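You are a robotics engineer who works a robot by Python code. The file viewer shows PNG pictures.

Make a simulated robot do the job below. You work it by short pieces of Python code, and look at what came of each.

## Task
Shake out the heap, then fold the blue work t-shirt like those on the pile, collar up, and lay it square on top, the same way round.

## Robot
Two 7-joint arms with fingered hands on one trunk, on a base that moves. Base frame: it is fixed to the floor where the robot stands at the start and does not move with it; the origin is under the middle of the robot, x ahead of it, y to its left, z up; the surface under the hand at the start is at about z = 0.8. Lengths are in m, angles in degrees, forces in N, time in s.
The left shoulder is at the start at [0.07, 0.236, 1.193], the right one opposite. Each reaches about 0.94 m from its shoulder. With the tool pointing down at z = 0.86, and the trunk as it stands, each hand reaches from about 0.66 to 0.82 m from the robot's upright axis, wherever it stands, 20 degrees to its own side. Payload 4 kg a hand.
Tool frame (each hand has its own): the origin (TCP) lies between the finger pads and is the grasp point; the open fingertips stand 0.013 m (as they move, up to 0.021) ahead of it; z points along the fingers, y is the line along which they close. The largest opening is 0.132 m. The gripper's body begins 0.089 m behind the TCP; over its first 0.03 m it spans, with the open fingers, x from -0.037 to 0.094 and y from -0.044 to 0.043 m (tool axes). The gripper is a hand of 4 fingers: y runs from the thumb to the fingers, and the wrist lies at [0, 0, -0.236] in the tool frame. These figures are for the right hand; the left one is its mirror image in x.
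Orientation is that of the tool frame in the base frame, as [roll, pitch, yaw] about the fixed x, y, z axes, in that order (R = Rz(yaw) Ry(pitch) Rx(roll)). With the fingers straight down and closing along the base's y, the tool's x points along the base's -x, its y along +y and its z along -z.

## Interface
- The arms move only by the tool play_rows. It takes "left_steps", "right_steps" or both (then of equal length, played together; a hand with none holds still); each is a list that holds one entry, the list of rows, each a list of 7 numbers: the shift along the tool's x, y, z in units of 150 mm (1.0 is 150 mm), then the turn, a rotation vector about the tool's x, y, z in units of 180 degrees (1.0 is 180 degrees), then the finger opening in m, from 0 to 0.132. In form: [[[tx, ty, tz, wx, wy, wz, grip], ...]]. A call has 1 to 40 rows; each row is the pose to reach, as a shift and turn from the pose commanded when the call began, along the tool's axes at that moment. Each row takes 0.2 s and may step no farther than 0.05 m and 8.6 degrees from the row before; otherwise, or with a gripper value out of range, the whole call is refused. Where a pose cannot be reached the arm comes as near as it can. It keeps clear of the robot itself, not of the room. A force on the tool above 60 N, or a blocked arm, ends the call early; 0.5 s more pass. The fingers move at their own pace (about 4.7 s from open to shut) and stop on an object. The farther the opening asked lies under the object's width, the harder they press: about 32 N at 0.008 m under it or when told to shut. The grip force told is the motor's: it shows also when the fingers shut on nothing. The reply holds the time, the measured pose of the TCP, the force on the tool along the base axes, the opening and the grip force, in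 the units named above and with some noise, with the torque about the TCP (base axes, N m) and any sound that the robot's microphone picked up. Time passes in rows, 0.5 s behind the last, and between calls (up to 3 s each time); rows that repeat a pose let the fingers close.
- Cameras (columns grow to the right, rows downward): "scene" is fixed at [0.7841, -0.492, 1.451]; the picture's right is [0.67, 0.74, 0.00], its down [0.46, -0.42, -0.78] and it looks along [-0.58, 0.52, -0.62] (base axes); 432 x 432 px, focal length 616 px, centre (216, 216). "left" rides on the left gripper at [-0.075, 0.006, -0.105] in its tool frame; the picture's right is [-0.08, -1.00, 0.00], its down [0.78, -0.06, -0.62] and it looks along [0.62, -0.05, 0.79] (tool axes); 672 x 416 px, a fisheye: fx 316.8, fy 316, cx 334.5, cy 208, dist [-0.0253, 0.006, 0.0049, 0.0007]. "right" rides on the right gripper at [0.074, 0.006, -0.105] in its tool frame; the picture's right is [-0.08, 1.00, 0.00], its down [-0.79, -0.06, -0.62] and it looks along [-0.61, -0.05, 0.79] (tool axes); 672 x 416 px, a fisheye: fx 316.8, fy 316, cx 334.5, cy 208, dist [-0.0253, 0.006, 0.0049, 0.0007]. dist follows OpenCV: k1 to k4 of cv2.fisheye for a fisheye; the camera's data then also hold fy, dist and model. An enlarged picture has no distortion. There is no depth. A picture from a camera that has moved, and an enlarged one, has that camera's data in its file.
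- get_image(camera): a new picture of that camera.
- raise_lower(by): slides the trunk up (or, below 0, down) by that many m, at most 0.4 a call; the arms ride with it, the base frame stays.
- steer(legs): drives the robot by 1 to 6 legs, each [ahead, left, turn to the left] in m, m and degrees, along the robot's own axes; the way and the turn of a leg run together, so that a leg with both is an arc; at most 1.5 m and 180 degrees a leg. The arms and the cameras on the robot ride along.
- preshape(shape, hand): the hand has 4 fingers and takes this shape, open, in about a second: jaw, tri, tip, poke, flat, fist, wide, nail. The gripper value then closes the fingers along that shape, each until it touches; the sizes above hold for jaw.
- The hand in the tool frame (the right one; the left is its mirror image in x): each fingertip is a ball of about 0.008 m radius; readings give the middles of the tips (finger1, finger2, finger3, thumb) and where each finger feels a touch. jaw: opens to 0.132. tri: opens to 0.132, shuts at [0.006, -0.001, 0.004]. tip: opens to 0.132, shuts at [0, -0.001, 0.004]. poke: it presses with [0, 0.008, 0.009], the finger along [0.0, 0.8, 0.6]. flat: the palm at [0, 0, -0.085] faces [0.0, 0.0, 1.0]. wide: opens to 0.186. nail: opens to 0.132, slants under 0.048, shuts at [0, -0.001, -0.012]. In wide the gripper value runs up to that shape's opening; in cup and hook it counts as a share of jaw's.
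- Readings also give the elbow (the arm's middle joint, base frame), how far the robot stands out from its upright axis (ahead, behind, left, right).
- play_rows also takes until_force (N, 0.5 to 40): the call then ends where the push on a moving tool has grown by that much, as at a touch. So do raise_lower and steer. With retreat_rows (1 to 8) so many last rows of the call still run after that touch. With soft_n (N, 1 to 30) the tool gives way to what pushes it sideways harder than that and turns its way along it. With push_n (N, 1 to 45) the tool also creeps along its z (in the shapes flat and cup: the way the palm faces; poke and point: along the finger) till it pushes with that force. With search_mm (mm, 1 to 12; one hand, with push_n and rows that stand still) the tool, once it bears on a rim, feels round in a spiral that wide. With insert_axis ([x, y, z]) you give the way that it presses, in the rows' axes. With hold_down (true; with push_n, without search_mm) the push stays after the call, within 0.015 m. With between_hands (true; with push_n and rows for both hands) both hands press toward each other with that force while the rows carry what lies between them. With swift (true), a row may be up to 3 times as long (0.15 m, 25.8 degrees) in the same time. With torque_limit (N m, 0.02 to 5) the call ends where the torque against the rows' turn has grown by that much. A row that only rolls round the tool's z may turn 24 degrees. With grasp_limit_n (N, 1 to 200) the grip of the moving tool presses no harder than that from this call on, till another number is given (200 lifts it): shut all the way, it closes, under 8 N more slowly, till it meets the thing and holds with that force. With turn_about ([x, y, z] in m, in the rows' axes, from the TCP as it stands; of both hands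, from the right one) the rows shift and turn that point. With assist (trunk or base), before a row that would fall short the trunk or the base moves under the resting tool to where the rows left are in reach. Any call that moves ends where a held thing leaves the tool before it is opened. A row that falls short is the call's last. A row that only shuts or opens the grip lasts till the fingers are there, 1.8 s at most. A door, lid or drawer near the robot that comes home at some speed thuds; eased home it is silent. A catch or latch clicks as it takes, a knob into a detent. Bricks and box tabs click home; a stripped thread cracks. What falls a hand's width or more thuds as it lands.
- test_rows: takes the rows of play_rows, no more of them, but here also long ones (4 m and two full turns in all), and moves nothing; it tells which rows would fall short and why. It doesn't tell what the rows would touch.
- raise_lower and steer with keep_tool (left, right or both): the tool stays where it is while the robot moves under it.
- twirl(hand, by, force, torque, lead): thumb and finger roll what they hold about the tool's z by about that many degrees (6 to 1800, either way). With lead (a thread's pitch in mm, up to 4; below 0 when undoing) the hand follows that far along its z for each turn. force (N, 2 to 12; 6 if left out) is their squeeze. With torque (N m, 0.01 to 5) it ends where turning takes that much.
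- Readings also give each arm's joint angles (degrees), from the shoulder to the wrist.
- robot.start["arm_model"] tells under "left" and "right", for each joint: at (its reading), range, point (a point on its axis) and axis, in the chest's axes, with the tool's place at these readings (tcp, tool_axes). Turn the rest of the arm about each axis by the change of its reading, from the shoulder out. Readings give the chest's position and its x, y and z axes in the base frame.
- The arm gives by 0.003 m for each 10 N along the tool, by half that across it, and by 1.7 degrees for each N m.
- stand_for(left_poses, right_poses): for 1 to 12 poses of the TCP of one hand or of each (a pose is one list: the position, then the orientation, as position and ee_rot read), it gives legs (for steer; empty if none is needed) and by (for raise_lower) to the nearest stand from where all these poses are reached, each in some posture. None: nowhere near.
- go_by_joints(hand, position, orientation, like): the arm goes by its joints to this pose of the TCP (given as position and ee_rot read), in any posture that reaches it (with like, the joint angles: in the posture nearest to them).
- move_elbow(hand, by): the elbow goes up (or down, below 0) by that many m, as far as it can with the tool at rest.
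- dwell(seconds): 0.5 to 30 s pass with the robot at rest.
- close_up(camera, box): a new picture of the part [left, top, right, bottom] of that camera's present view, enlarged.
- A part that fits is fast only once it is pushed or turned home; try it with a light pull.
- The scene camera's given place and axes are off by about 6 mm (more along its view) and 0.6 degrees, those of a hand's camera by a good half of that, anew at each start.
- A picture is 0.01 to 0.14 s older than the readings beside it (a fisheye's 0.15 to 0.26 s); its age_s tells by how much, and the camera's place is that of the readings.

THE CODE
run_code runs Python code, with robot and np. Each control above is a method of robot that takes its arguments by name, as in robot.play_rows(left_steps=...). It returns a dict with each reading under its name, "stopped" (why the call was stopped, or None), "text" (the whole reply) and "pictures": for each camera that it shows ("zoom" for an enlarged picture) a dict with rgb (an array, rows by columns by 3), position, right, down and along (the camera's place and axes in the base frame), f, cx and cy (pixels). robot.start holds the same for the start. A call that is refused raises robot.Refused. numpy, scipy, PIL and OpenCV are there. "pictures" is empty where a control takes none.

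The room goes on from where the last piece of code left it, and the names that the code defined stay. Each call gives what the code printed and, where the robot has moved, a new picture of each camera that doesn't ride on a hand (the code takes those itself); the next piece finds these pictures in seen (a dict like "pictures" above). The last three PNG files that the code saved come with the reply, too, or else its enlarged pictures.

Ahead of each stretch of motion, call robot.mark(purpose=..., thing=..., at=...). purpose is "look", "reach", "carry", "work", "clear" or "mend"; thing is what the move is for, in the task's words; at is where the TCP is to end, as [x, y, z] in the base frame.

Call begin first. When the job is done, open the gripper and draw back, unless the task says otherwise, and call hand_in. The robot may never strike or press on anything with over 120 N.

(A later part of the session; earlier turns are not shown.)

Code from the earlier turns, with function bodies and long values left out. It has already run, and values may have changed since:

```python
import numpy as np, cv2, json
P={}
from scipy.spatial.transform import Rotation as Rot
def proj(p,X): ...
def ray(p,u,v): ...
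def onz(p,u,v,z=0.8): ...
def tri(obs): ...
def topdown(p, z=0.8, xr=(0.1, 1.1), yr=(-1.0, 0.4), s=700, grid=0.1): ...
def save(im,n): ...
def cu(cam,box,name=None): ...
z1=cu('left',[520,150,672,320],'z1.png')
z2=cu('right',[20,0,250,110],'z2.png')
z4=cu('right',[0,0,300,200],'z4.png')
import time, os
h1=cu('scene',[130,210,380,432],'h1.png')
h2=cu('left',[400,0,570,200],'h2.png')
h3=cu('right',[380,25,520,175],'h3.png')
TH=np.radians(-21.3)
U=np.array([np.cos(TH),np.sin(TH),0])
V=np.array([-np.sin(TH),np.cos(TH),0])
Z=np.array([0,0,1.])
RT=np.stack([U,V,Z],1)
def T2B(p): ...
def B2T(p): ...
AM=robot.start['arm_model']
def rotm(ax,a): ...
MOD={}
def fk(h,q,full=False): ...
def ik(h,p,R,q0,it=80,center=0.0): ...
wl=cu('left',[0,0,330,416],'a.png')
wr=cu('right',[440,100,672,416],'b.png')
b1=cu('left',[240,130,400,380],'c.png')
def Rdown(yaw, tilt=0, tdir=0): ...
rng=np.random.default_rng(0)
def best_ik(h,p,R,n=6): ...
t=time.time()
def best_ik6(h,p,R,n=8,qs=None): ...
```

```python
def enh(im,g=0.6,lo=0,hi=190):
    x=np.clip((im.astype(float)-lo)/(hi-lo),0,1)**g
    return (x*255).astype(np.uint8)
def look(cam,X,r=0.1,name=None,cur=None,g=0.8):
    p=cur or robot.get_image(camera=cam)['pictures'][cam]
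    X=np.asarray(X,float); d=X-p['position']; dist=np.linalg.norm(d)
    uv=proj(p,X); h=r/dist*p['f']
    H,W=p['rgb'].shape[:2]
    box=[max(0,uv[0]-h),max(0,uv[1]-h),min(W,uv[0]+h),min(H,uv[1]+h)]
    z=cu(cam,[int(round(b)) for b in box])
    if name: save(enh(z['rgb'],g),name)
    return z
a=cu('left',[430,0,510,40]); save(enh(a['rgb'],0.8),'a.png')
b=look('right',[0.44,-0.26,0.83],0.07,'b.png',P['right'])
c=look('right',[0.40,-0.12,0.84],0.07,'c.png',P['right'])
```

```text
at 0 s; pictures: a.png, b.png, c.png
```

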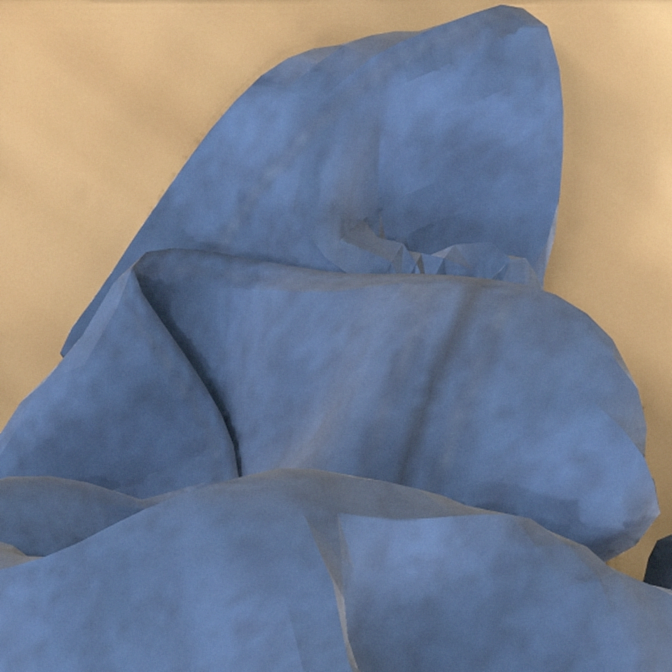

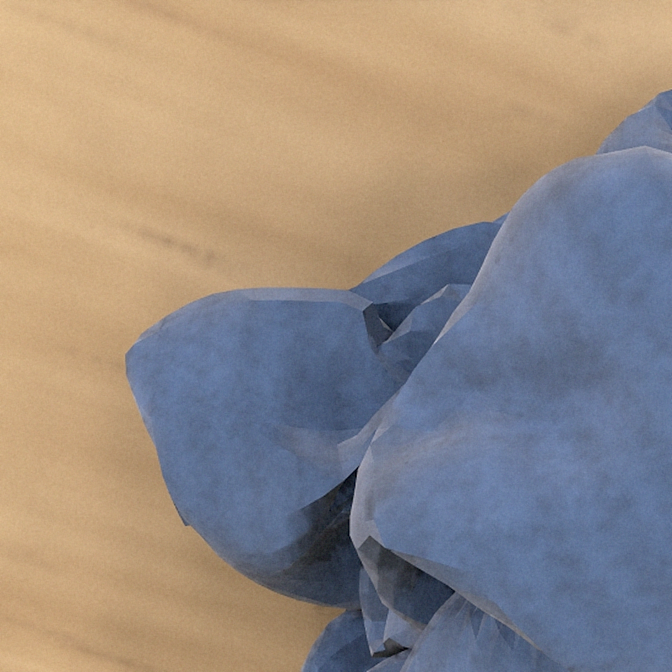

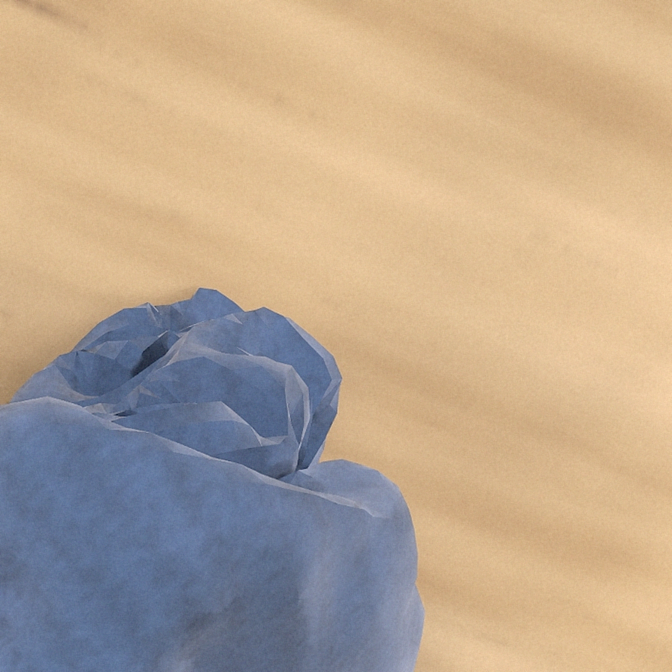

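```python
from scipy.interpolate import PchipInterpolator
from scipy.spatial.transform import Slerp
S=dict(robot.start); GRIP={'left':0.132,'right':0.132}
def upd(r,quiet=False):
    global S
    S.update({k:v for k,v in r.items() if k!='pictures'})
    if not quiet: status()
    return r
def pose(h):
    return B2T(S[h+'_position']), RT.T@Rot.from_euler('xyz',S[h+'_ee_rot'],degrees=True).as_matrix()
def chest():
    return B2T(S['chest position']), RT.T@np.array(S['chest axes']).T
def status():
    print('t',S['time_s'],'stopped',S.get('stopped'),'chest',chest()[0].round(3),'head',round(S['robot x, y, heading'][2]+21.3,1))
    for h in ('left','right'):
        p,R=pose(h)
        print(' ',h,p.round(4),'z',R[:,2].round(2),'y',R[:,1].round(2),'w',S[h+'_width'],'gf',S[h+'_grip_force'],'F',B2T(S[h+'_ft_force']).round(1),'q',np.round(S[h+'_joint angles']).astype(int).tolist())
def toT(p):
    p=dict(p)
    for k in ('position','right','down','along'): p[k]=B2T(p[k])
    return p
def img(c): return toT(robot.get_image(camera=c)['pictures'][c])
def cuT(c,box,name=None,g=None):
    z=toT(robot.close_up(camera=c,box=[int(round(b)) for b in box])['pictures']['zoom'])
    if name: save(enh(z['rgb'],g) if g else z['rgb'],name)
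    return z
def wide(c,name=None,g=None): return cuT(c,[0,0,672,416],name,g)
def lookT(cam,X,r=0.1,name=None,g=0.8):
    p=img(cam); X=np.asarray(X,float); dist=np.linalg.norm(X-p['position'])
    uv=proj(p,X); h=r/dist*p['f']; H,W=p['rgb'].shape[:2]
    return cuT(cam,[max(0,uv[0]-h),max(0,uv[1]-h),min(W,uv[0]+h),min(H,uv[1]+h)],name,g)
def Rzy(z,y):
    z=np.array(z,float); z/=np.linalg.norm(z); y=np.array(y,float); y=y-z*(y@z); y/=np.linalg.norm(y)
    return np.stack([np.cross(y,z),y,z],1)
def ang(Ra,Rb): return np.degrees(np.linalg.norm(Rot.from_matrix(Ra.T@Rb).as_rotvec()))
def plan(wps,step=0.04,rstep=7.0,start=None,ease=True,nmin=1):
    # wps: {hand:[(p,R,g),...]} ; same count for both hands. Returns {hand:[(p,R,g) per row]}
    W={}
    for h,l in wps.items():
        p,R=(start[h][:2] if start else pose(h)); g=GRIP[h]; L=[(p,R,g)]
        for w in l:
            p=p if w[0] is None else np.array(w[0],float); R=R if w[1] is None else w[1]; g=g if w[2] is None else w[2]
            L.append((p,R,g))
        W[h]=L
    n=len(next(iter(W.values())))
    d=[max(max(np.linalg.norm(L[i+1][0]-L[i][0])/step,ang(L[i][1],L[i+1][1])/rstep,0.3) for L in W.values()) for i in range(n-1)]
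    s=np.r_[0,np.cumsum(d)]
    ss=np.linspace(0,s[-1],600); fine={}
    for h,L in W.items():
        pp=np.array([w[0] for w in L])
        pos=PchipInterpolator(s,pp)(ss) if n>2 else pp[0]+(pp[1]-pp[0])*(ss/s[-1])[:,None]
        fine[h]=(pos,Slerp(s,Rot.from_matrix([w[1] for w in L]))(ss))
    c=np.max([np.maximum(np.linalg.norm(np.diff(f[0],axis=0),axis=1)/step,np.degrees((f[1][:-1].inv()*f[1][1:]).magnitude())/rstep) for f in fine.values()],0)+1e-9
    c=np.r_[0,np.cumsum(c)]
    N=max(nmin,int(np.ceil(c[-1]+(1.0 if ease and c[-1]>1.5 else 0))))
    w=np.ones(N)
    if ease and N>=3: w[0]=w[-1]=0.5
    ck=np.cumsum(w)/w.sum()*c[-1]; sk=np.clip(np.interp(ck,c,ss),0,s[-1])
    out={}
    for h,L in W.items():
        pos=np.stack([np.interp(sk,ss,fine[h][0][:,i]) for i in range(3)],1)
        Rs=Slerp(s,Rot.from_matrix([w[1] for w in L]))(sk).as_matrix()
        idx=np.clip(np.searchsorted(s,sk-1e-9),1,n-1)
        out[h]=[(pos[k],Rs[k],L[idx[k]][2]) for k in range(N)]
    return out
def torows(h,tr,base=None):
    p0,R0=base or pose(h)
    return [[*(R0.T@(p-p0)/0.15),*(Rot.from_matrix(R0.T@R).as_rotvec()/np.pi),float(g)] for p,R,g in tr]
def test(tr):
    r=robot.test_rows(**{h+'_steps':[[list(map(float,x)) for x in torows(h,t[:40])]] for h,t in tr.items()}); print(r['text'])
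    return r
def play(tr,quiet=False,**kw):
    N=len(next(iter(tr.values()))); k=int(np.ceil(N/40)); m=int(np.ceil(N/k))
    for i in range(0,N,m):
        r=robot.play_rows(**{h+'_steps':[[list(map(float,x)) for x in torows(h,t[i:i+m])]] for h,t in tr.items()},**kw)
        for h,t in tr.items(): GRIP[h]=t[i:i+m][-1][2]
        upd(r,True)
        if r['stopped']: break
    if not quiet: status()
    return r
def sim(tr,ch=None,q0=None,verbose=True):
    cp,cR=ch or chest(); out={}
    for h,t in tr.items():
        q=np.radians(S[h+'_joint angles']) if q0 is None else q0[h]; worst=0; wm=999; lim=MOD[h]['lim']; jump=0
        for k,(p,R,g) in enumerate(t):
            qn,ep,er=ik(h,cR.T@(p-cp),cR.T@R,q,it=25); jump=max(jump,np.degrees(np.abs(qn-q).max())); q=qn
            worst=max(worst,ep+er*0.003); m=np.degrees(np.minimum(q-lim[:,0],lim[:,1]-q))
            if m.min()<wm: wm=m.min(); wj=(k,int(m.argmin())+1)
        out[h]=q
        if verbose: print(h,len(t),'rows err',round(worst,4),'margin',round(wm,1),wj,'jump',round(jump),'q',np.degrees(q).round().astype(int).tolist())
    return out
def mark(purpose,thing,at): robot.mark(purpose=purpose,thing=thing,at=[float(x) for x in T2B(at)])
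H0={k:toT(v) for k,v in dict(h1=h1,h2=h2,h3=h3,z1=z1,z2=z2,z4=z4,wl=wl,wr=wr).items()}
for x in ([0.45080809,-0.25886984,0.905],[0.54863258,-0.10224779,0.89]): print(B2T(x))
mark('reach','blue work t-shirt',[0.487,0.035,1.09])
r=upd(robot.steer(legs=[[0,0,-21.2]]))
print(r['text'])
L1=wide('left','a.png'); R1=wide('right','b.png')
```

```text
[ 0.51404873 -0.07743017  0.905     ]
[0.5482978  0.10402809 0.89      ]
t 1.6 stopped None chest [0.002 0.    1.194] head 0.6
  left [0.4871 0.042  1.0896] z [ 0.  0. -1.] y [-0.02  1.   -0.  ] w 0.1318 gf 0.1 F [0.2 0.2 0.2] q [135, 13, -113, 99, -72, 41, -96]
  right [ 0.4084 -0.3234  1.1703] z [ 0.01 -0.   -1.  ] y [-0.01  1.   -0.  ] w 0.1318 gf 0.0 F [ 0.2 -0.   0.2] q [-3, 143, 25, 116, -73, 53, 49]
time_s: 1.6
left_position: [0.4691, -0.1378, 1.0896]
left_ee_rot: [-180.0, 0.1, 159.9]
left_ft_force: [0.3, 0.1, 0.2]
left_ft_torque: [-0.01, 0.06, 0.0]
left_width: 0.1318
left_grip_force: 0.1
left_shape: jaw
left_fingertips: [[-0.0229, 0.0745, 0.005], [0.0004, 0.0744, 0.0055], [0.0225, 0.074, 0.0054], [-0.0005, -0.076, 0.0043]]
left_joint angles: [135.1, 13.0, -113.0, 98.7, -72.0, 41.4, -96.2]
left_elbow: [0.402, 0.1539, 1.428]
right_position: [0.263, -0.4496, 1.1703]
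right_ee_rot: [-179.8, 0.3, 159.2]
right_ft_force: [0.2, -0.1, 0.2]
right_ft_torque: [0.01, 0.03, 0.0]
right_width: 0.1318
right_grip_force: 0.0
right_shape: jaw
right_fingertips: [[0.0236, 0.0749, 0.0051], [-0.0002, 0.0745, 0.0055], [-0.0231, 0.0745, 0.0046], [0.0009, -0.075, 0.0041]]
right_joint angles: [-3.2, 142.8, 25.2, 116.5, -73.2, 53.1, 49.4]
right_elbow: [-0.0462, -0.4469, 1.475]
trunk travel left (down, up): [-0.672, 0.268]
robot x, y, heading: [0.0002, -0.0029, -20.7]
stands out: [0.58, 0.29, 0.35, 0.52]
chest position: [0.0018, -0.0004, 1.1935]
chest axes: [[0.9361, -0.3516, -0.0016], [0.3516, 0.9361, 0.0], [0.0015, -0.0006, 1.0]]
at 2 s; pictures: scene, a.png, b.png
```

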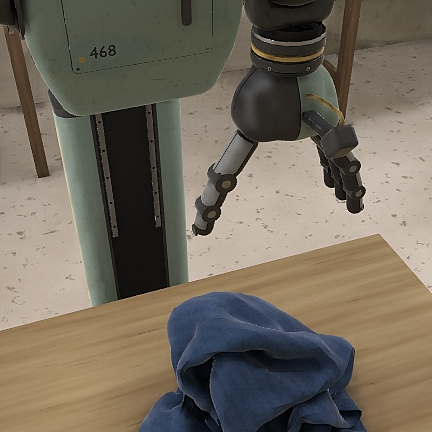

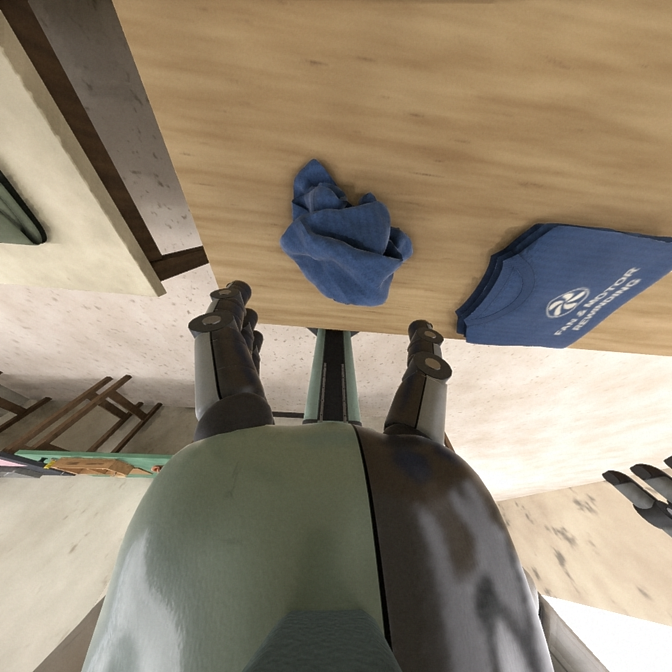

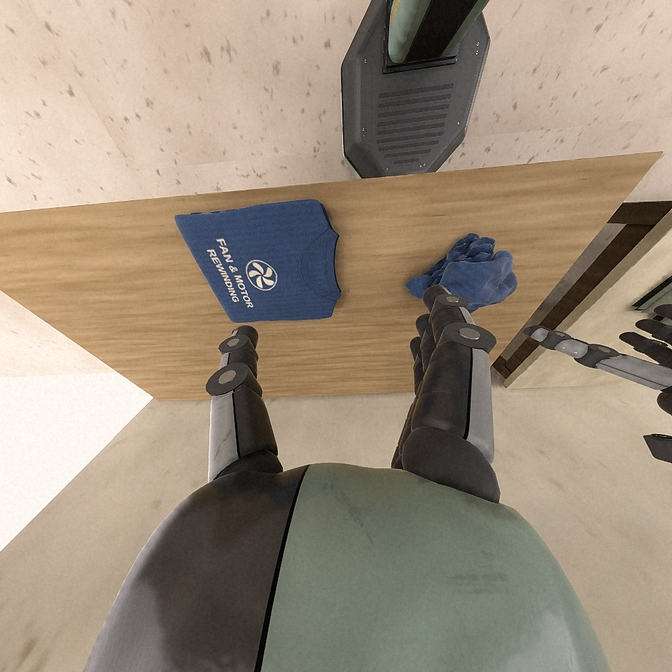

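```python
pz=cuT('right',[60,0,340,190])
save(topdown(pz,z=0.84,xr=(0.25,0.65),yr=(-0.75,-0.28),s=1800,grid=0.05),'a.png')
hl=cuT('left',[250,0,450,160],'b.png',0.8)
hr=cuT('right',[420,30,600,200],'c.png',0.8)
```

```text
at 2 s; pictures: a.png, b.png, c.png
```

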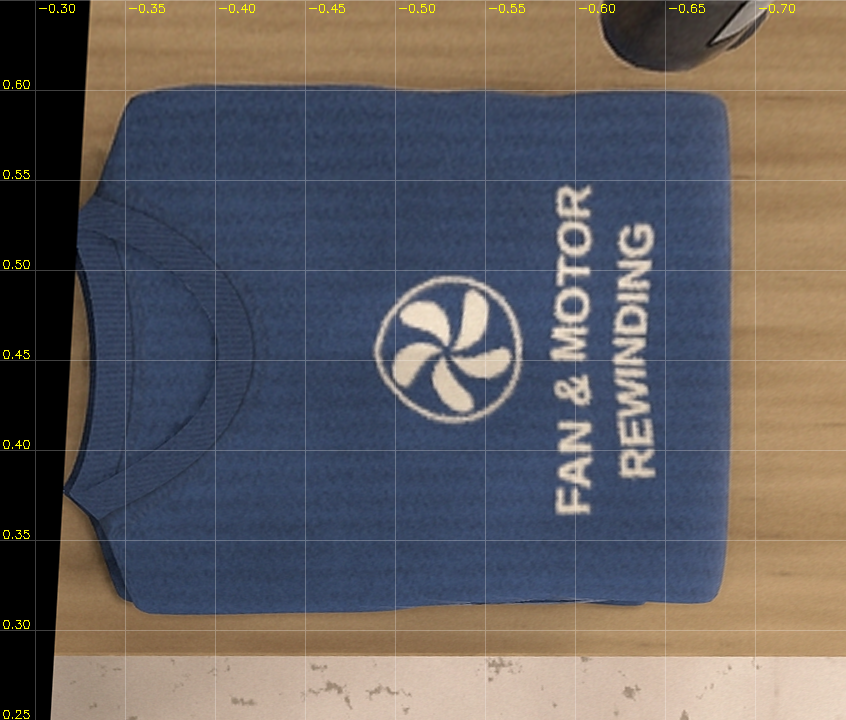

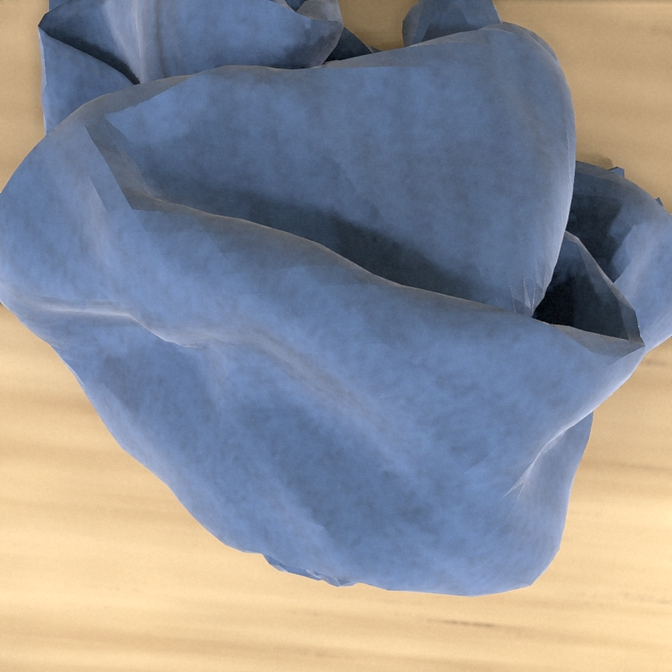

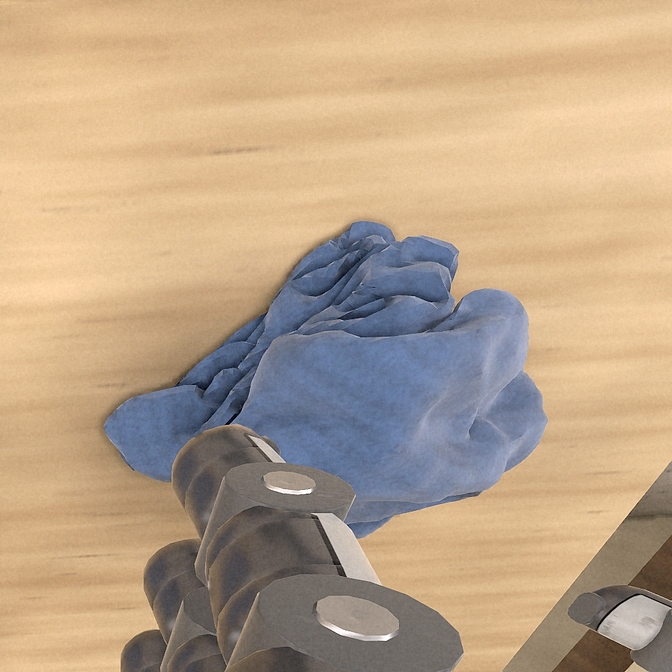

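```python
for uv in [(130,205),(380,275),(640,345)]: print(onz(hl,*uv,z=0.9))
print(tri([(hl,640,345),(H0['h2'],478,546),(H0['h3'],72,405)]))
Rg=Rdown(168)
tr=plan({'left':[([0.51,0.025,0.95],Rg,0.09),([0.512,0.022,0.862],Rg,0.09)]},step=0.035)
sim(tr); test(tr)
```

```text
[0.53153463 0.09063968 0.9       ]
[0.520975  0.0148841 0.9      ]
[ 0.50974389 -0.0711331   0.9       ]
(array([ 0.51289776, -0.07428139,  0.90485633]), [np.float64(0.005412062822575957), np.float64(0.002916142342879349), np.float64(0.0061500234097576914)])
left 15 rows err 0.0001 margin 15.4 (1, 5) jump 7 q [106, 9, -115, 94, -66, 14, -19]
every row is in reach
left fingertips at the last pose, as now bent (base frame): [[0.435, -0.105, 0.857], [0.422, -0.124, 0.857], [0.41, -0.143, 0.857], [0.548, -0.207, 0.858]]
at 2 s; pictures: scene
```

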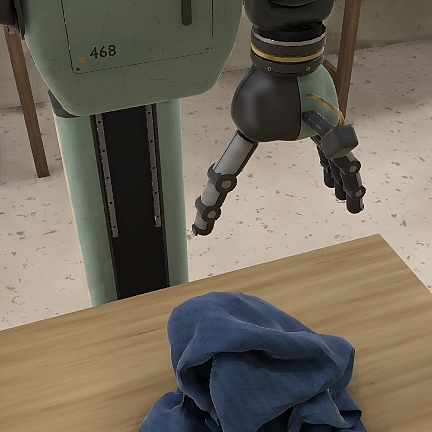

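```python
Rg=Rdown(171)
tr=plan({'left':[([0.505,0.02,0.95],Rg,0.09),([0.506,0.018,0.86],Rg,0.09)]},step=0.035)
mark('reach','blue work t-shirt',[0.506,0.018,0.86])
play(tr)
a=cuT('left',[150,30,520,330],'a.png',0.8)
def grip(g,n=None,hands=('left',),**kw):
    if n is None: n=1
    tr={h:[(*pose(h),g)]*n for h in hands}
    return play(tr,**kw)
```

```text
t 5.1 stopped None chest [ 2.000e-03 -1.000e-03  1.193e+00] head 0.6
  left [0.5056 0.0166 0.8605] z [-0.01 -0.   -1.  ] y [-0.99  0.15  0.01] w 0.0892 gf 0.1 F [ 0.4 -0.4  2.7] q [106, 9, -115, 94, -67, 14, -15]
  right [ 0.4075 -0.3241  1.1703] z [ 0.01 -0.   -1.  ] y [-0.01  1.   -0.  ] w 0.1318 gf 0.0 F [ 0.2 -0.2 -0.2] q [-3, 143, 25, 116, -73, 53, 49]
at 5 s; pictures: scene, a.png
```

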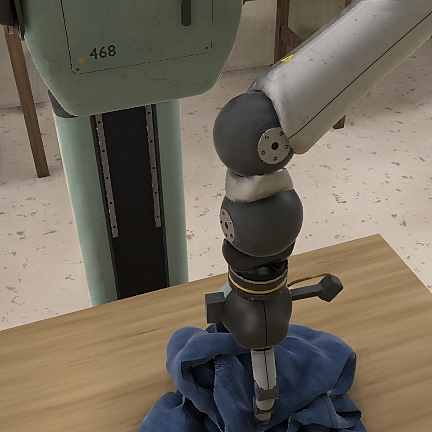

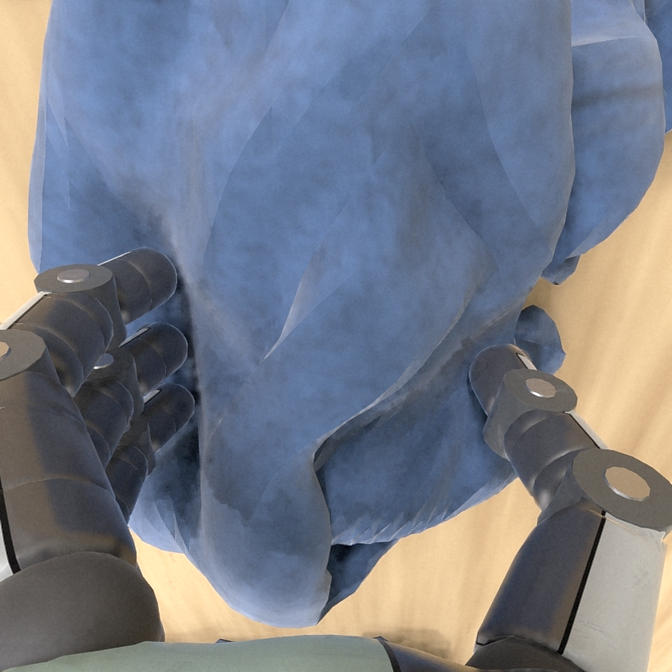

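```python
r=grip(0.0,n=8); print(r['text'])
a=cuT('left',[150,30,520,330],'a.png',0.8)
```

```text
t 12.8 stopped None chest [ 2.000e-03 -1.000e-03  1.193e+00] head 0.6
  left [0.505  0.0185 0.8602] z [-0.  0. -1.] y [-0.99  0.16  0.  ] w 0.0166 gf 31.9 F [ 0.3 -0.2  1.5] q [106, 9, -115, 95, -67, 14, -14]
  right [ 0.4078 -0.324   1.1703] z [ 0.01 -0.   -1.  ] y [-0.01  1.   -0.  ] w 0.1318 gf 0.0 F [ 0.5  0.1 -0.2] q [-3, 143, 25, 116, -73, 53, 49]
time_s: 12.8
left_position: [0.4772, -0.1662, 0.8602]
left_ee_rot: [179.8, 0.0, -120.3]
left_ft_force: [0.2, -0.3, 1.5]
left_mean force: [-0.23, 0.09, 1.58]
left_ft_torque: [0.04, 0.06, -0.01]
left_width: 0.0166
left_grip_force: 31.9
left_shape: jaw
left_fingertips: [[-0.0219, -0.0017, 0.0045], [0.0003, -0.0021, 0.0047], [0.0229, -0.0042, 0.0031], [-0.0003, -0.0311, 0.0025]]
left_joint angles: [105.6, 9.2, -114.7, 94.9, -66.7, 13.7, -14.5]
left_elbow: [0.4751, 0.103, 1.2729]
right_position: [0.2622, -0.45, 1.1703]
right_ee_rot: [-179.8, 0.3, 159.2]
right_ft_force: [0.5, -0.1, -0.2]
right_mean force: [0.4, -0.19, -0.28]
right_ft_torque: [0.02, 0.08, 0.01]
right_width: 0.1318
right_grip_force: 0.0
right_shape: jaw
right_fingertips: [[0.0236, 0.0749, 0.0051], [-0.0002, 0.0745, 0.0055], [-0.0231, 0.0745, 0.0046], [0.0009, -0.075, 0.0041]]
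right_joint angles: [-3.1, 142.8, 25.2, 116.4, -73.3, 53.2, 49.3]
right_elbow: [-0.0462, -0.4469, 1.475]
left joints allow a turn about the tool's z of: [170.0, -190.0]
trunk travel left (down, up): [-0.672, 0.268]
robot x, y, heading: [0.0002, -0.003, -20.7]
stands out: [0.57, 0.29, 0.33, 0.52]
chest position: [0.0015, -0.0012, 1.1927]
chest axes: [[0.9361, -0.3516, -0.0015], [0.3516, 0.9361, 0.0005], [0.0012, -0.001, 1.0]]
at 13 s; pictures: scene, a.png
```

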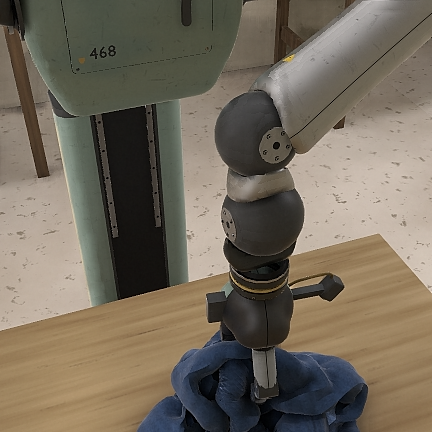

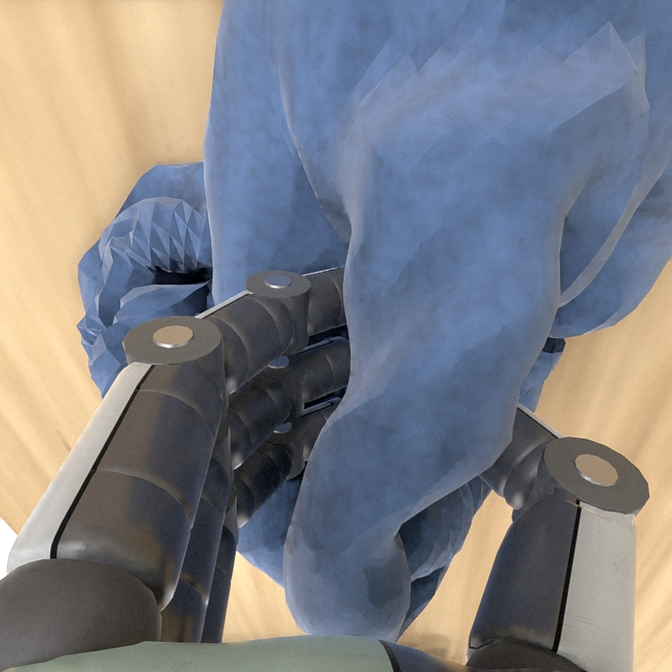

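```python
cp,cR=chest(); up=np.array([0,0,0.26])
st={h:(pose(h)[0]+up,pose(h)[1]) for h in ('left','right')}
def allik(h,p,R,ch=None,n=20):
    cp,cR=ch or chest(); lim=MOD[h]['lim']; out=[]
    for k in range(n):
        q0=lim[:,0]+rng.uniform(0.1,0.9,7)*(lim[:,1]-lim[:,0])
        q,ep,er=ik(h,cR.T@(np.array(p)-cp),cR.T@R,q0,it=90)
        if ep<2e-3 and er<1 and not any(np.abs(q-o[1]).max()<0.4 for o in out):
            out.append((np.degrees(np.minimum(q-lim[:,0],lim[:,1]-q).min()),q))
    out.sort(key=lambda o:-o[0])
    for m,q in out[:5]: print('   ',round(m),np.degrees(q).round().astype(int).tolist(),'elbow',(cR@fk(h,q,True)[2][3]+cp).round(2))
    return out
for z,y in [((0.7,-0.6,-0.35),(0.6,0.7,0)),((0.85,-0.3,-0.4),(0.3,0.85,0)),((0.5,-0.75,-0.45),(-0.75,-0.5,0)),((0.8,-0.4,-0.45),(-0.45,0,-0.8))]:
    RL=Rzy(z,y); print(z,y,ang(st['left'][1],RL))
    tr=plan({'left':[([0.53,0.07,1.63],RL,0.0)]},start=st); sim(tr,(cp+up,cR))
RR=Rzy((0.45,0.9,0),(0.9,-0.45,0))
tr=plan({'right':[([0.38,-0.32,1.38],RR,0.132)]},start=st); sim(tr,(cp+up,cR))
allik('right',[0.38,-0.32,1.38],RR,(cp+up,cR));
```

```text
(0.7, -0.6, -0.35) (0.6, 0.7, 0) 132.75955277752874
left 20 rows err 0.0001 margin 14.0 (11, 5) jump 10 q [130, 53, -77, 120, -58, 3, -136]
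(0.85, -0.3, -0.4) (0.3, 0.85, 0) 115.22124806288369
left 18 rows err 0.0001 margin 9.7 (13, 5) jump 10 q [147, 40, -88, 120, -72, -3, -110]
(0.5, -0.75, -0.45) (-0.75, -0.5, 0) 75.28918066542855
left 14 rows err 0.0 margin 17.8 (0, 5) jump 6 q [125, 53, -74, 109, -57, 22, 27]
(0.8, -0.4, -0.45) (-0.45, 0, -0.8) 63.65472271527623
left 14 rows err 0.0001 margin 14.5 (12, 5) jump 6 q [142, 43, -85, 118, -69, 2, -17]
right 21 rows err 0.0001 margin 3.7 (0, 2) jump 22 q [119, 126, -112, 128, -30, 55, 159]
    18 [-29, 45, 62, 126, -64, 50, 150] elbow [-0.02 -0.5   1.25]
    13 [120, 126, -112, 128, -30, 55, 159] elbow [-0.08 -0.53  1.35]
at 13 s; pictures: none, as the robot has not moved
```

```python
mark('work','blue work t-shirt',[0.53,0.07,1.63])
upd(robot.raise_lower(by=0.25))
RL=Rzy((0.7,-0.6,-0.35),(0.6,0.7,0))
RR=Rzy((0.5,0.85,-0.15),(0.85,-0.5,0))
tr=plan({'left':[([0.53,0.07,1.63],RL,0.0)],'right':[([0.37,-0.32,1.33],RR,0.132)]})
sim(tr); test(tr)
```

```text
t 16.7 stopped None chest [ 2.000e-03 -1.000e-03  1.444e+00] head 0.6
  left [0.5056 0.0181 1.1084] z [-0. -0. -1.] y [-0.99  0.16  0.  ] w 0.0164 gf 32.4 F [ 0.3 -0.2 -1. ] q [105, 9, -115, 95, -66, 13, -14]
  right [ 0.4082 -0.3245  1.4194] z [ 0.01 -0.   -1.  ] y [-0.01  1.   -0.  ] w 0.1318 gf 0.0 F [ 0.2  0.2 -0.1] q [-3, 143, 25, 117, -73, 53, 50]
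left 21 rows err 0.0001 margin 13.9 (12, 5) jump 10 q [131, 53, -77, 119, -58, 4, -136]
right 21 rows err 0.0001 margin 4.1 (0, 2) jump 16 q [107, 128, -106, 131, -30, 49, 155]
every row is in reach
left fingertips at the last pose, as now bent (base frame): [[0.521, -0.139, 1.651], [0.518, -0.132, 1.63], [0.512, -0.125, 1.609], [0.491, -0.144, 1.631]]
right fingertips at the last pose, as now bent (base frame): [[0.28, -0.484, 1.352], [0.277, -0.486, 1.33], [0.275, -0.488, 1.307], [0.184, -0.37, 1.33]]
at 17 s; pictures: scene
```

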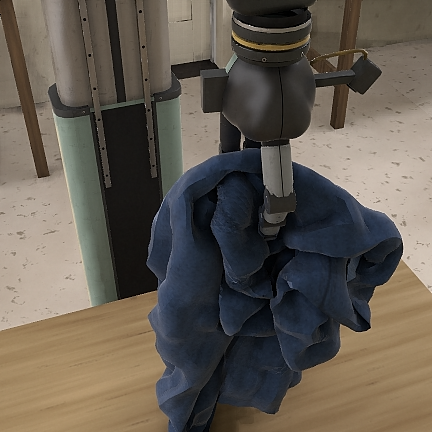

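```python
play(tr)
R1=wide('right','a.png',0.8); L1=wide('left','b.png',0.8)
```

```text
t 24.1 stopped None chest [ 1.000e-03 -0.000e+00  1.444e+00] head 0.6
  left [0.5294 0.0696 1.6309] z [ 0.71 -0.61 -0.35] y [0.65 0.76 0.  ] w 0.0156 gf 32.1 F [ 0.4  1.7 -0.8] q [146, 54, -96, 120, -48, 7, -132]
  right [ 0.3687 -0.3191  1.3304] z [ 0.5   0.85 -0.15] y [ 0.86 -0.5   0.  ] w 0.1318 gf 0.1 F [ 0.2 -0.5  0.1] q [82, 125, -98, 132, -7, 50, 160]
at 25 s; pictures: scene, a.png, b.png
```

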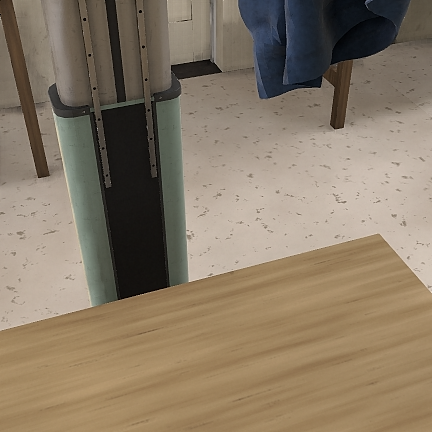

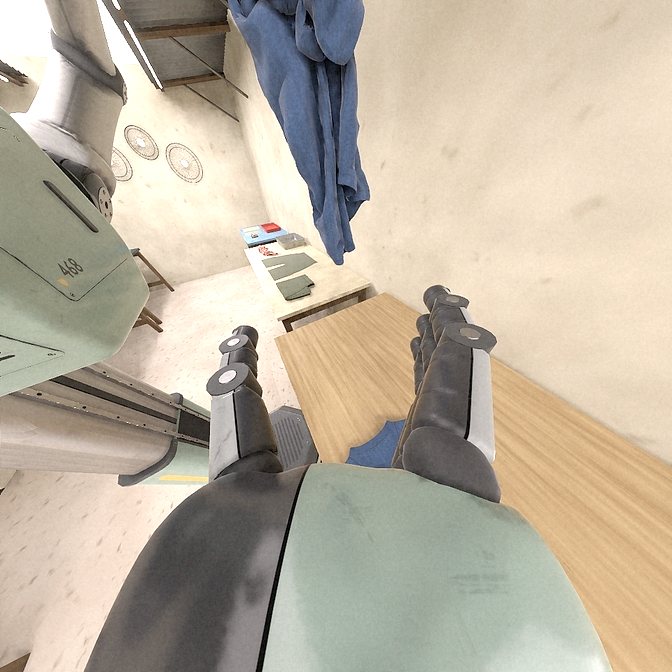

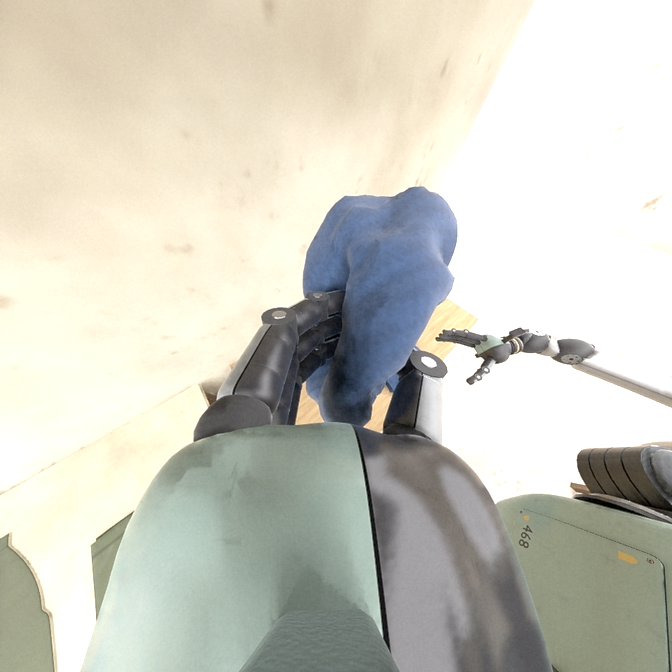

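```python
a=cuT('right',[220,0,420,140],'a.png',0.7)
s1=cuT('scene',[230,0,420,120],'b.png',0.6)
sc=img('scene')
print(tri([(R1,340,264),(sc,262,98)]))
```

```text
(array([ 0.55647514, -0.00750711,  1.23988875]), [np.float64(0.005908503618334032), np.float64(0.005908503618334026)])
at 28 s; pictures: a.png, b.png
```

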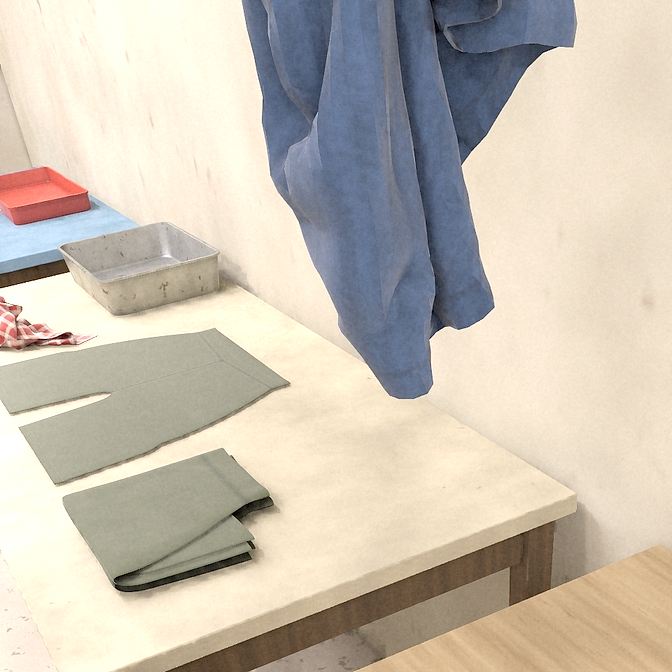

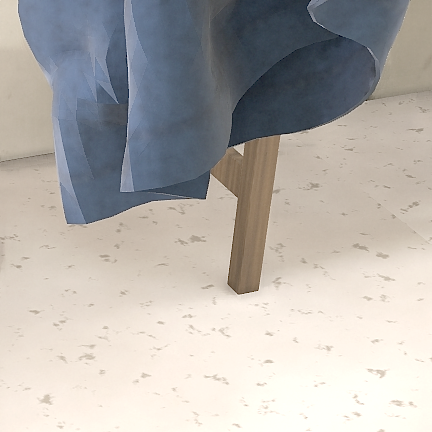

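```python
p,R=pose('left')
seq=[-0.145,-0.145,0,0]*3
tr={'left':[(p+Z*d,R,0.0) for d in seq]}
mark('work','blue work t-shirt',p)
r=play(tr,swift=True)
print(r['text'][:200])
```

```text
t 31.0 stopped None chest [2.000e-03 1.000e-03 1.444e+00] head 0.6
  left [0.5299 0.0696 1.6309] z [ 0.71 -0.61 -0.36] y [0.65 0.76 0.  ] w 0.0156 gf 31.9 F [ 0.5  1.7 -1. ] q [147, 54, -97, 120, -47, 7, -132]
  right [ 0.3696 -0.3185  1.33  ] z [ 0.5   0.85 -0.15] y [ 0.86 -0.5   0.  ] w 0.1318 gf 0.1 F [ 0.4 -0.   0. ] q [82, 125, -98, 132, -7, 50, 160]
time_s: 31.0
left_position: [0.519, -0.1277, 1.6309]
left_ee_rot: [179.9, 69.1, 118.0]
left_ft_force: [1.1, 1.4, -1.0]
left_ft_torque: [-0.02, 0.09, -0.12]
left_width: 0.0156
left_grip_force: 31.9
lef
at 31 s; pictures: scene
```

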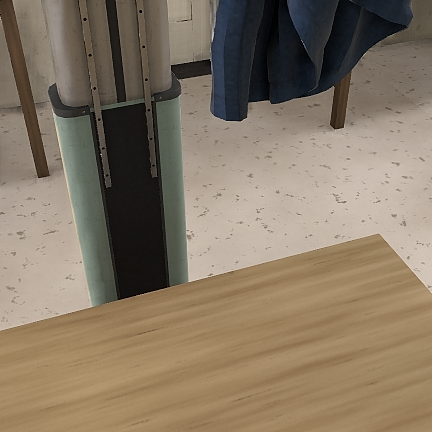

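```python
R1=wide('right','a.png',0.8)
a=cuT('right',[200,0,460,200],'b.png',0.7)
s1=cuT('scene',[200,0,432,232],'c.png',0.6)
```

```text
at 33 s; pictures: a.png, b.png, c.png
```

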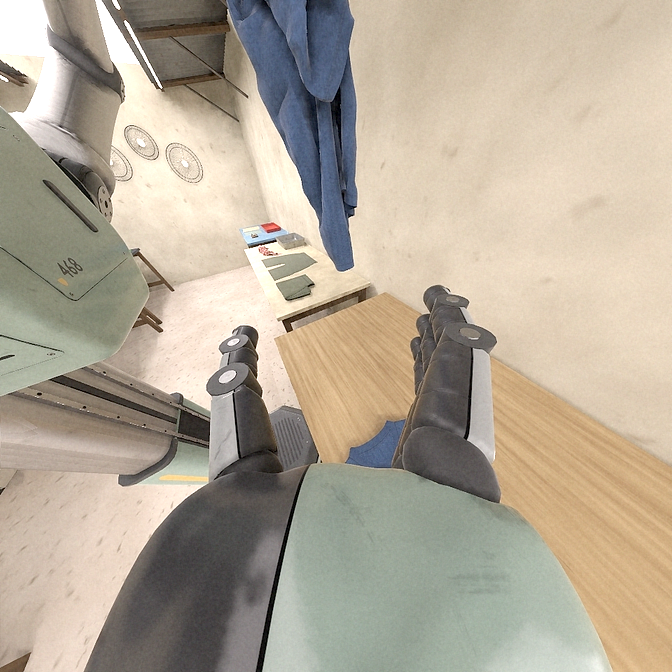

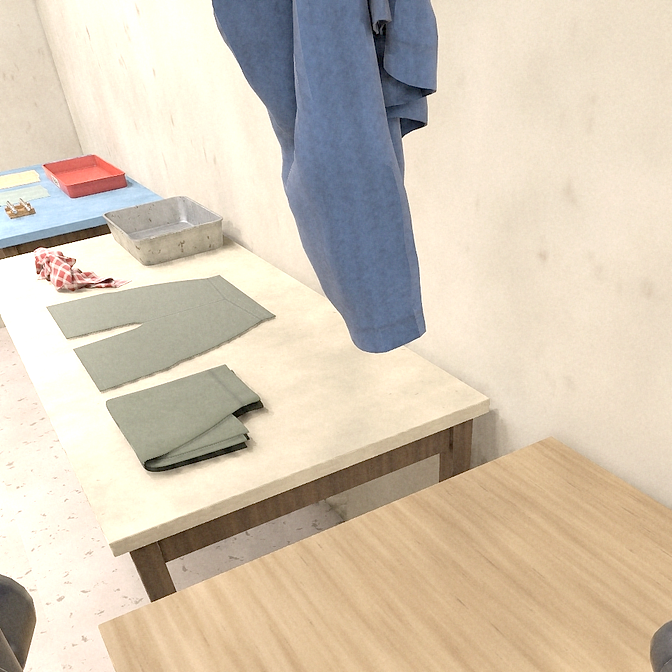

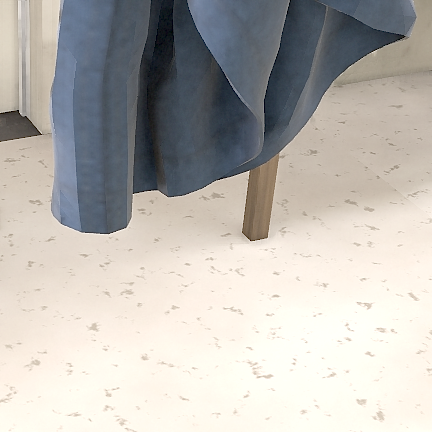

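```python
def con(im,sig=25,k=3.0):
    g=cv2.GaussianBlur(im.astype(np.float32),(0,0),0.8); b=cv2.GaussianBlur(g,(0,0),sig)
    m=(im[...,2].astype(int)-im[...,0]>8).astype(np.float32)
    l=g.mean(2); bl=cv2.GaussianBlur(l*m,(0,0),sig)/(cv2.GaussianBlur(m,(0,0),sig)+1e-4)
    o=np.clip(128+k*128*(l/(bl+1)-1),0,255)
    out=np.where(m[...,None]>0,np.stack([o*0.8,o*0.9,o],-1),im*0.8)
    return out.astype(np.uint8)
a=cuT('right',[305,10,395,100]); 
b=cuT('right',[220,0,460,10])
s1=cuT('scene',[200,0,340,140])
save(np.hstack([enh(a['rgb'],0.8),con(a['rgb'])]),'a.png'); save(np.hstack([enh(b['rgb'],0.8),con(b['rgb'])]),'b.png'); save(np.hstack([enh(s1['rgb'],0.6),con(s1['rgb'])]),'c.png')
```

```text
at 34 s; pictures: a.png, b.png, c.png
```

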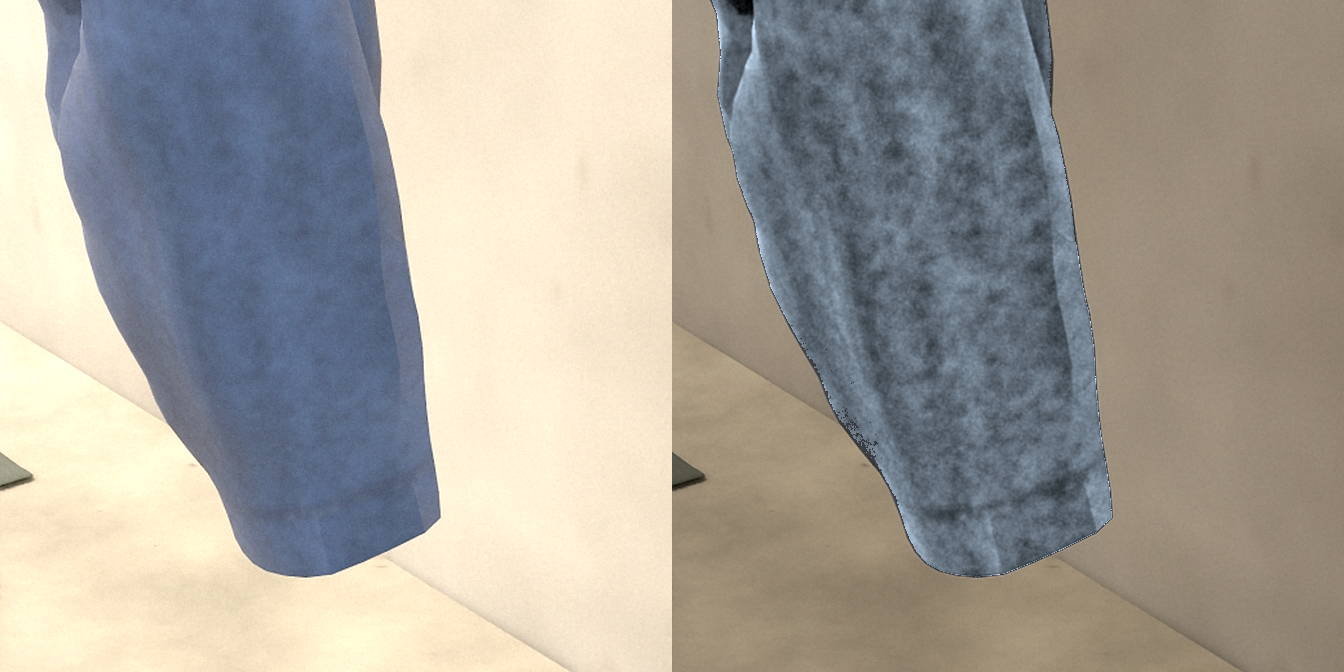

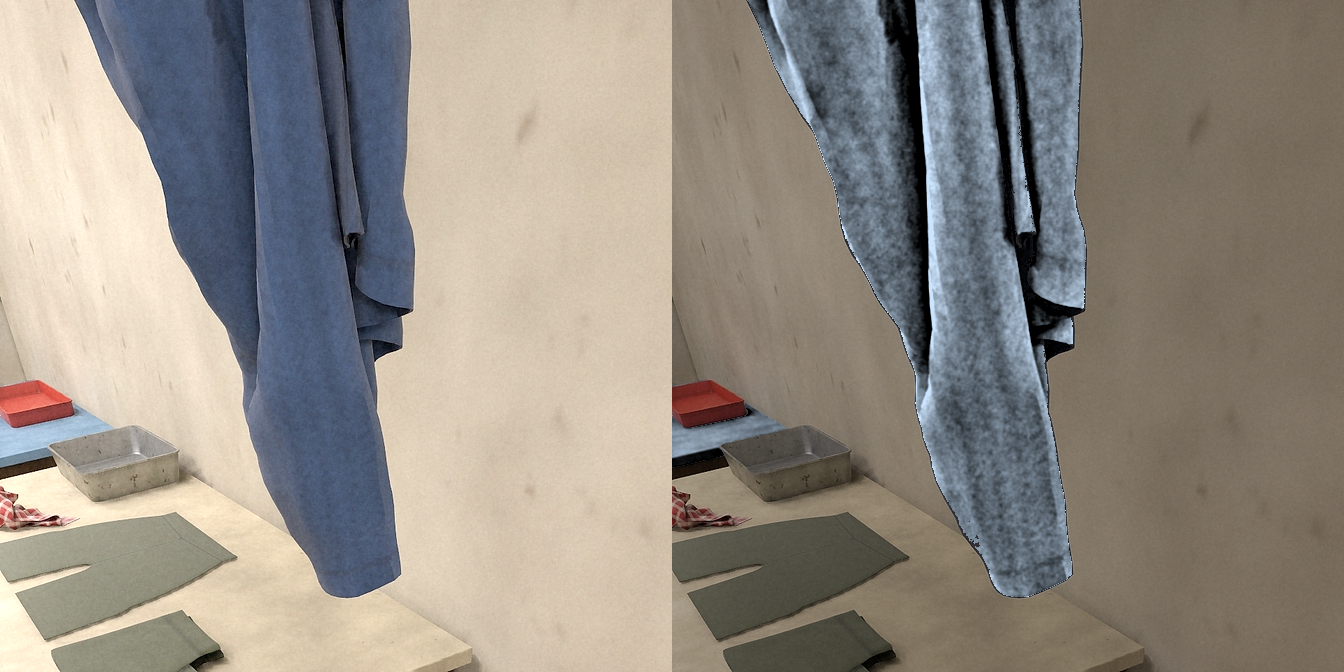

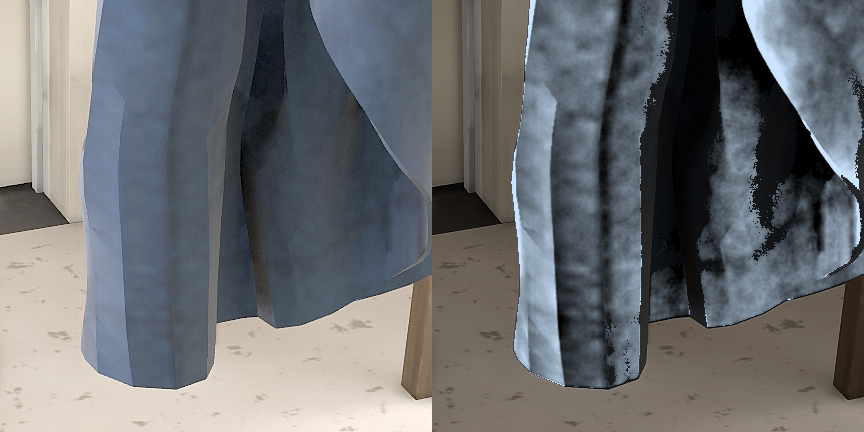

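```python
a=cuT('right',[305,10,395,100]); s1=cuT('scene',[200,0,340,140])
def epi(pa,uv,pb,im,d0=0.1,d1=1.2,col=(255,0,0)):
    r=ray(pa,*uv); X=pa['position']+np.linspace(d0,d1,200)[:,None]*r
    q=proj(pb,X); q=q[(np.abs(q)<3000).all(1)]
    cv2.polylines(im,[q.astype(np.int32)],False,col,1); return im
im=enh(s1['rgb'],0.6).copy()
for uv,c in [((440,517),(255,0,0)),((305,576),(0,255,0)),((240,555),(255,255,0))]: epi(a,uv,s1,im,col=c)
im2=enh(a['rgb'],0.8).copy()
for uv,c in [((175,388),(255,0,0)),((82,350),(0,255,0)),((212,370),(255,255,0))]: epi(s1,uv,a,im2,col=c)
save(im,'a.png'); save(im2,'b.png')
print(tri([(a,440,517),(s1,175,388)]), tri([(a,305,576),(s1,82,350)]))
print(a['position'],s1['position'])
```

```text
(array([ 0.58921441, -0.02819441,  1.23553721]), [np.float64(0.010054632187274254), np.float64(0.010054632187273932)]) (array([ 0.54873358, -0.03114547,  1.22884847]), [np.float64(0.0054154819664041275), np.float64(0.005415481966404346)])
[ 0.32705123 -0.40195531  1.4199    ] [ 0.9092587  -0.17356679  1.451     ]
at 34 s; pictures: a.png, b.png
```

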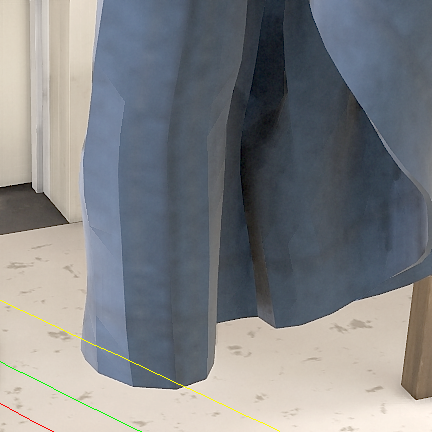

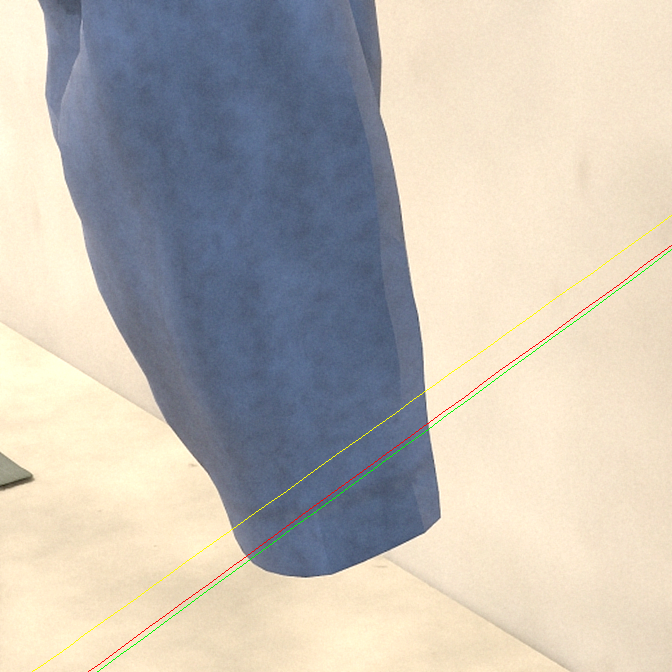

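```python
def Raz(az,el,roll=0,h='right'):
    # fingers toward azimuth az, elevation el; roll 0 = camera on top
    a,e=np.radians([az,el]); z=np.array([np.cos(a)*np.cos(e),np.sin(a)*np.cos(e),np.sin(e)])
    y=np.array([np.sin(a),-np.cos(a),0])*(1 if h=='right' else -1)
    return rotm(z,np.radians(roll))@Rzy(z,y)
RL=Raz(-86,-20,h='left')
for el in (0,15,30):
  for az in (90,105):
    RR=Raz(az,el)
    c=np.array([0.46,-0.02,1.25])
    tr=plan({'left':[([0.50,0.08,1.63],RL,0.0)],'right':[(c-0.12*RR[:,2],RR,0.09)]}); print(az,el); q=sim(tr)
test(tr)
```

```text
90 0
left 8 rows err 0.0001 margin 11.5 (6, 7) jump 17 q [136, 56, -104, 100, -19, 54, -160]
right 8 rows err 0.0001 margin 13.0 (0, 4) jump 15 q [30, 71, -47, 110, -21, 53, 144]
105 0
left 8 rows err 0.0001 margin 11.5 (6, 7) jump 17 q [136, 56, -104, 100, -19, 54, -160]
right 8 rows err 0.0001 margin 13.9 (0, 4) jump 23 q [54, 56, -60, 88, -55, 68, 121]
90 15
left 8 rows err 0.0001 margin 11.5 (6, 7) jump 17 q [136, 56, -104, 100, -19, 54, -160]
right 8 rows err 0.0 margin 12.0 (3, 7) jump 24 q [14, 56, -31, 99, -33, 62, 130]
105 15
left 9 rows err 0.0001 margin 11.6 (7, 7) jump 17 q [136, 56, -104, 100, -18, 54, -160]
right 9 rows err 0.0001 margin 10.1 (4, 7) jump 35 q [47, 50, -60, 78, -54, 80, 113]
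90 30
left 8 rows err 0.0001 margin 11.5 (6, 7) jump 17 q [136, 56, -104, 100, -19, 54, -160]
right 8 rows err 0.0 margin 8.2 (3, 7) jump 34 q [14, 42, -30, 86, -45, 73, 115]
105 30
left 10 rows err 0.0001 margin 11.7 (8, 7) jump 17 q [136, 56, -104, 100, -18, 54, -160]
right 10 rows err 0.0001 margin 4.2 (4, 7) jump 42 q [43, 41, -64, 68, -47, 93, 111]
every row is in reach
left fingertips at the last pose, as now bent (base frame): [[0.486, -0.116, 1.651], [0.49, -0.11, 1.629], [0.491, -0.1, 1.608], [0.463, -0.1, 1.63]]
right fingertips at the last pose, as now bent (base frame): [[0.482, -0.305, 1.213], [0.484, -0.294, 1.193], [0.485, -0.283, 1.173], [0.335, -0.278, 1.192]]
at 34 s; pictures: scene
```

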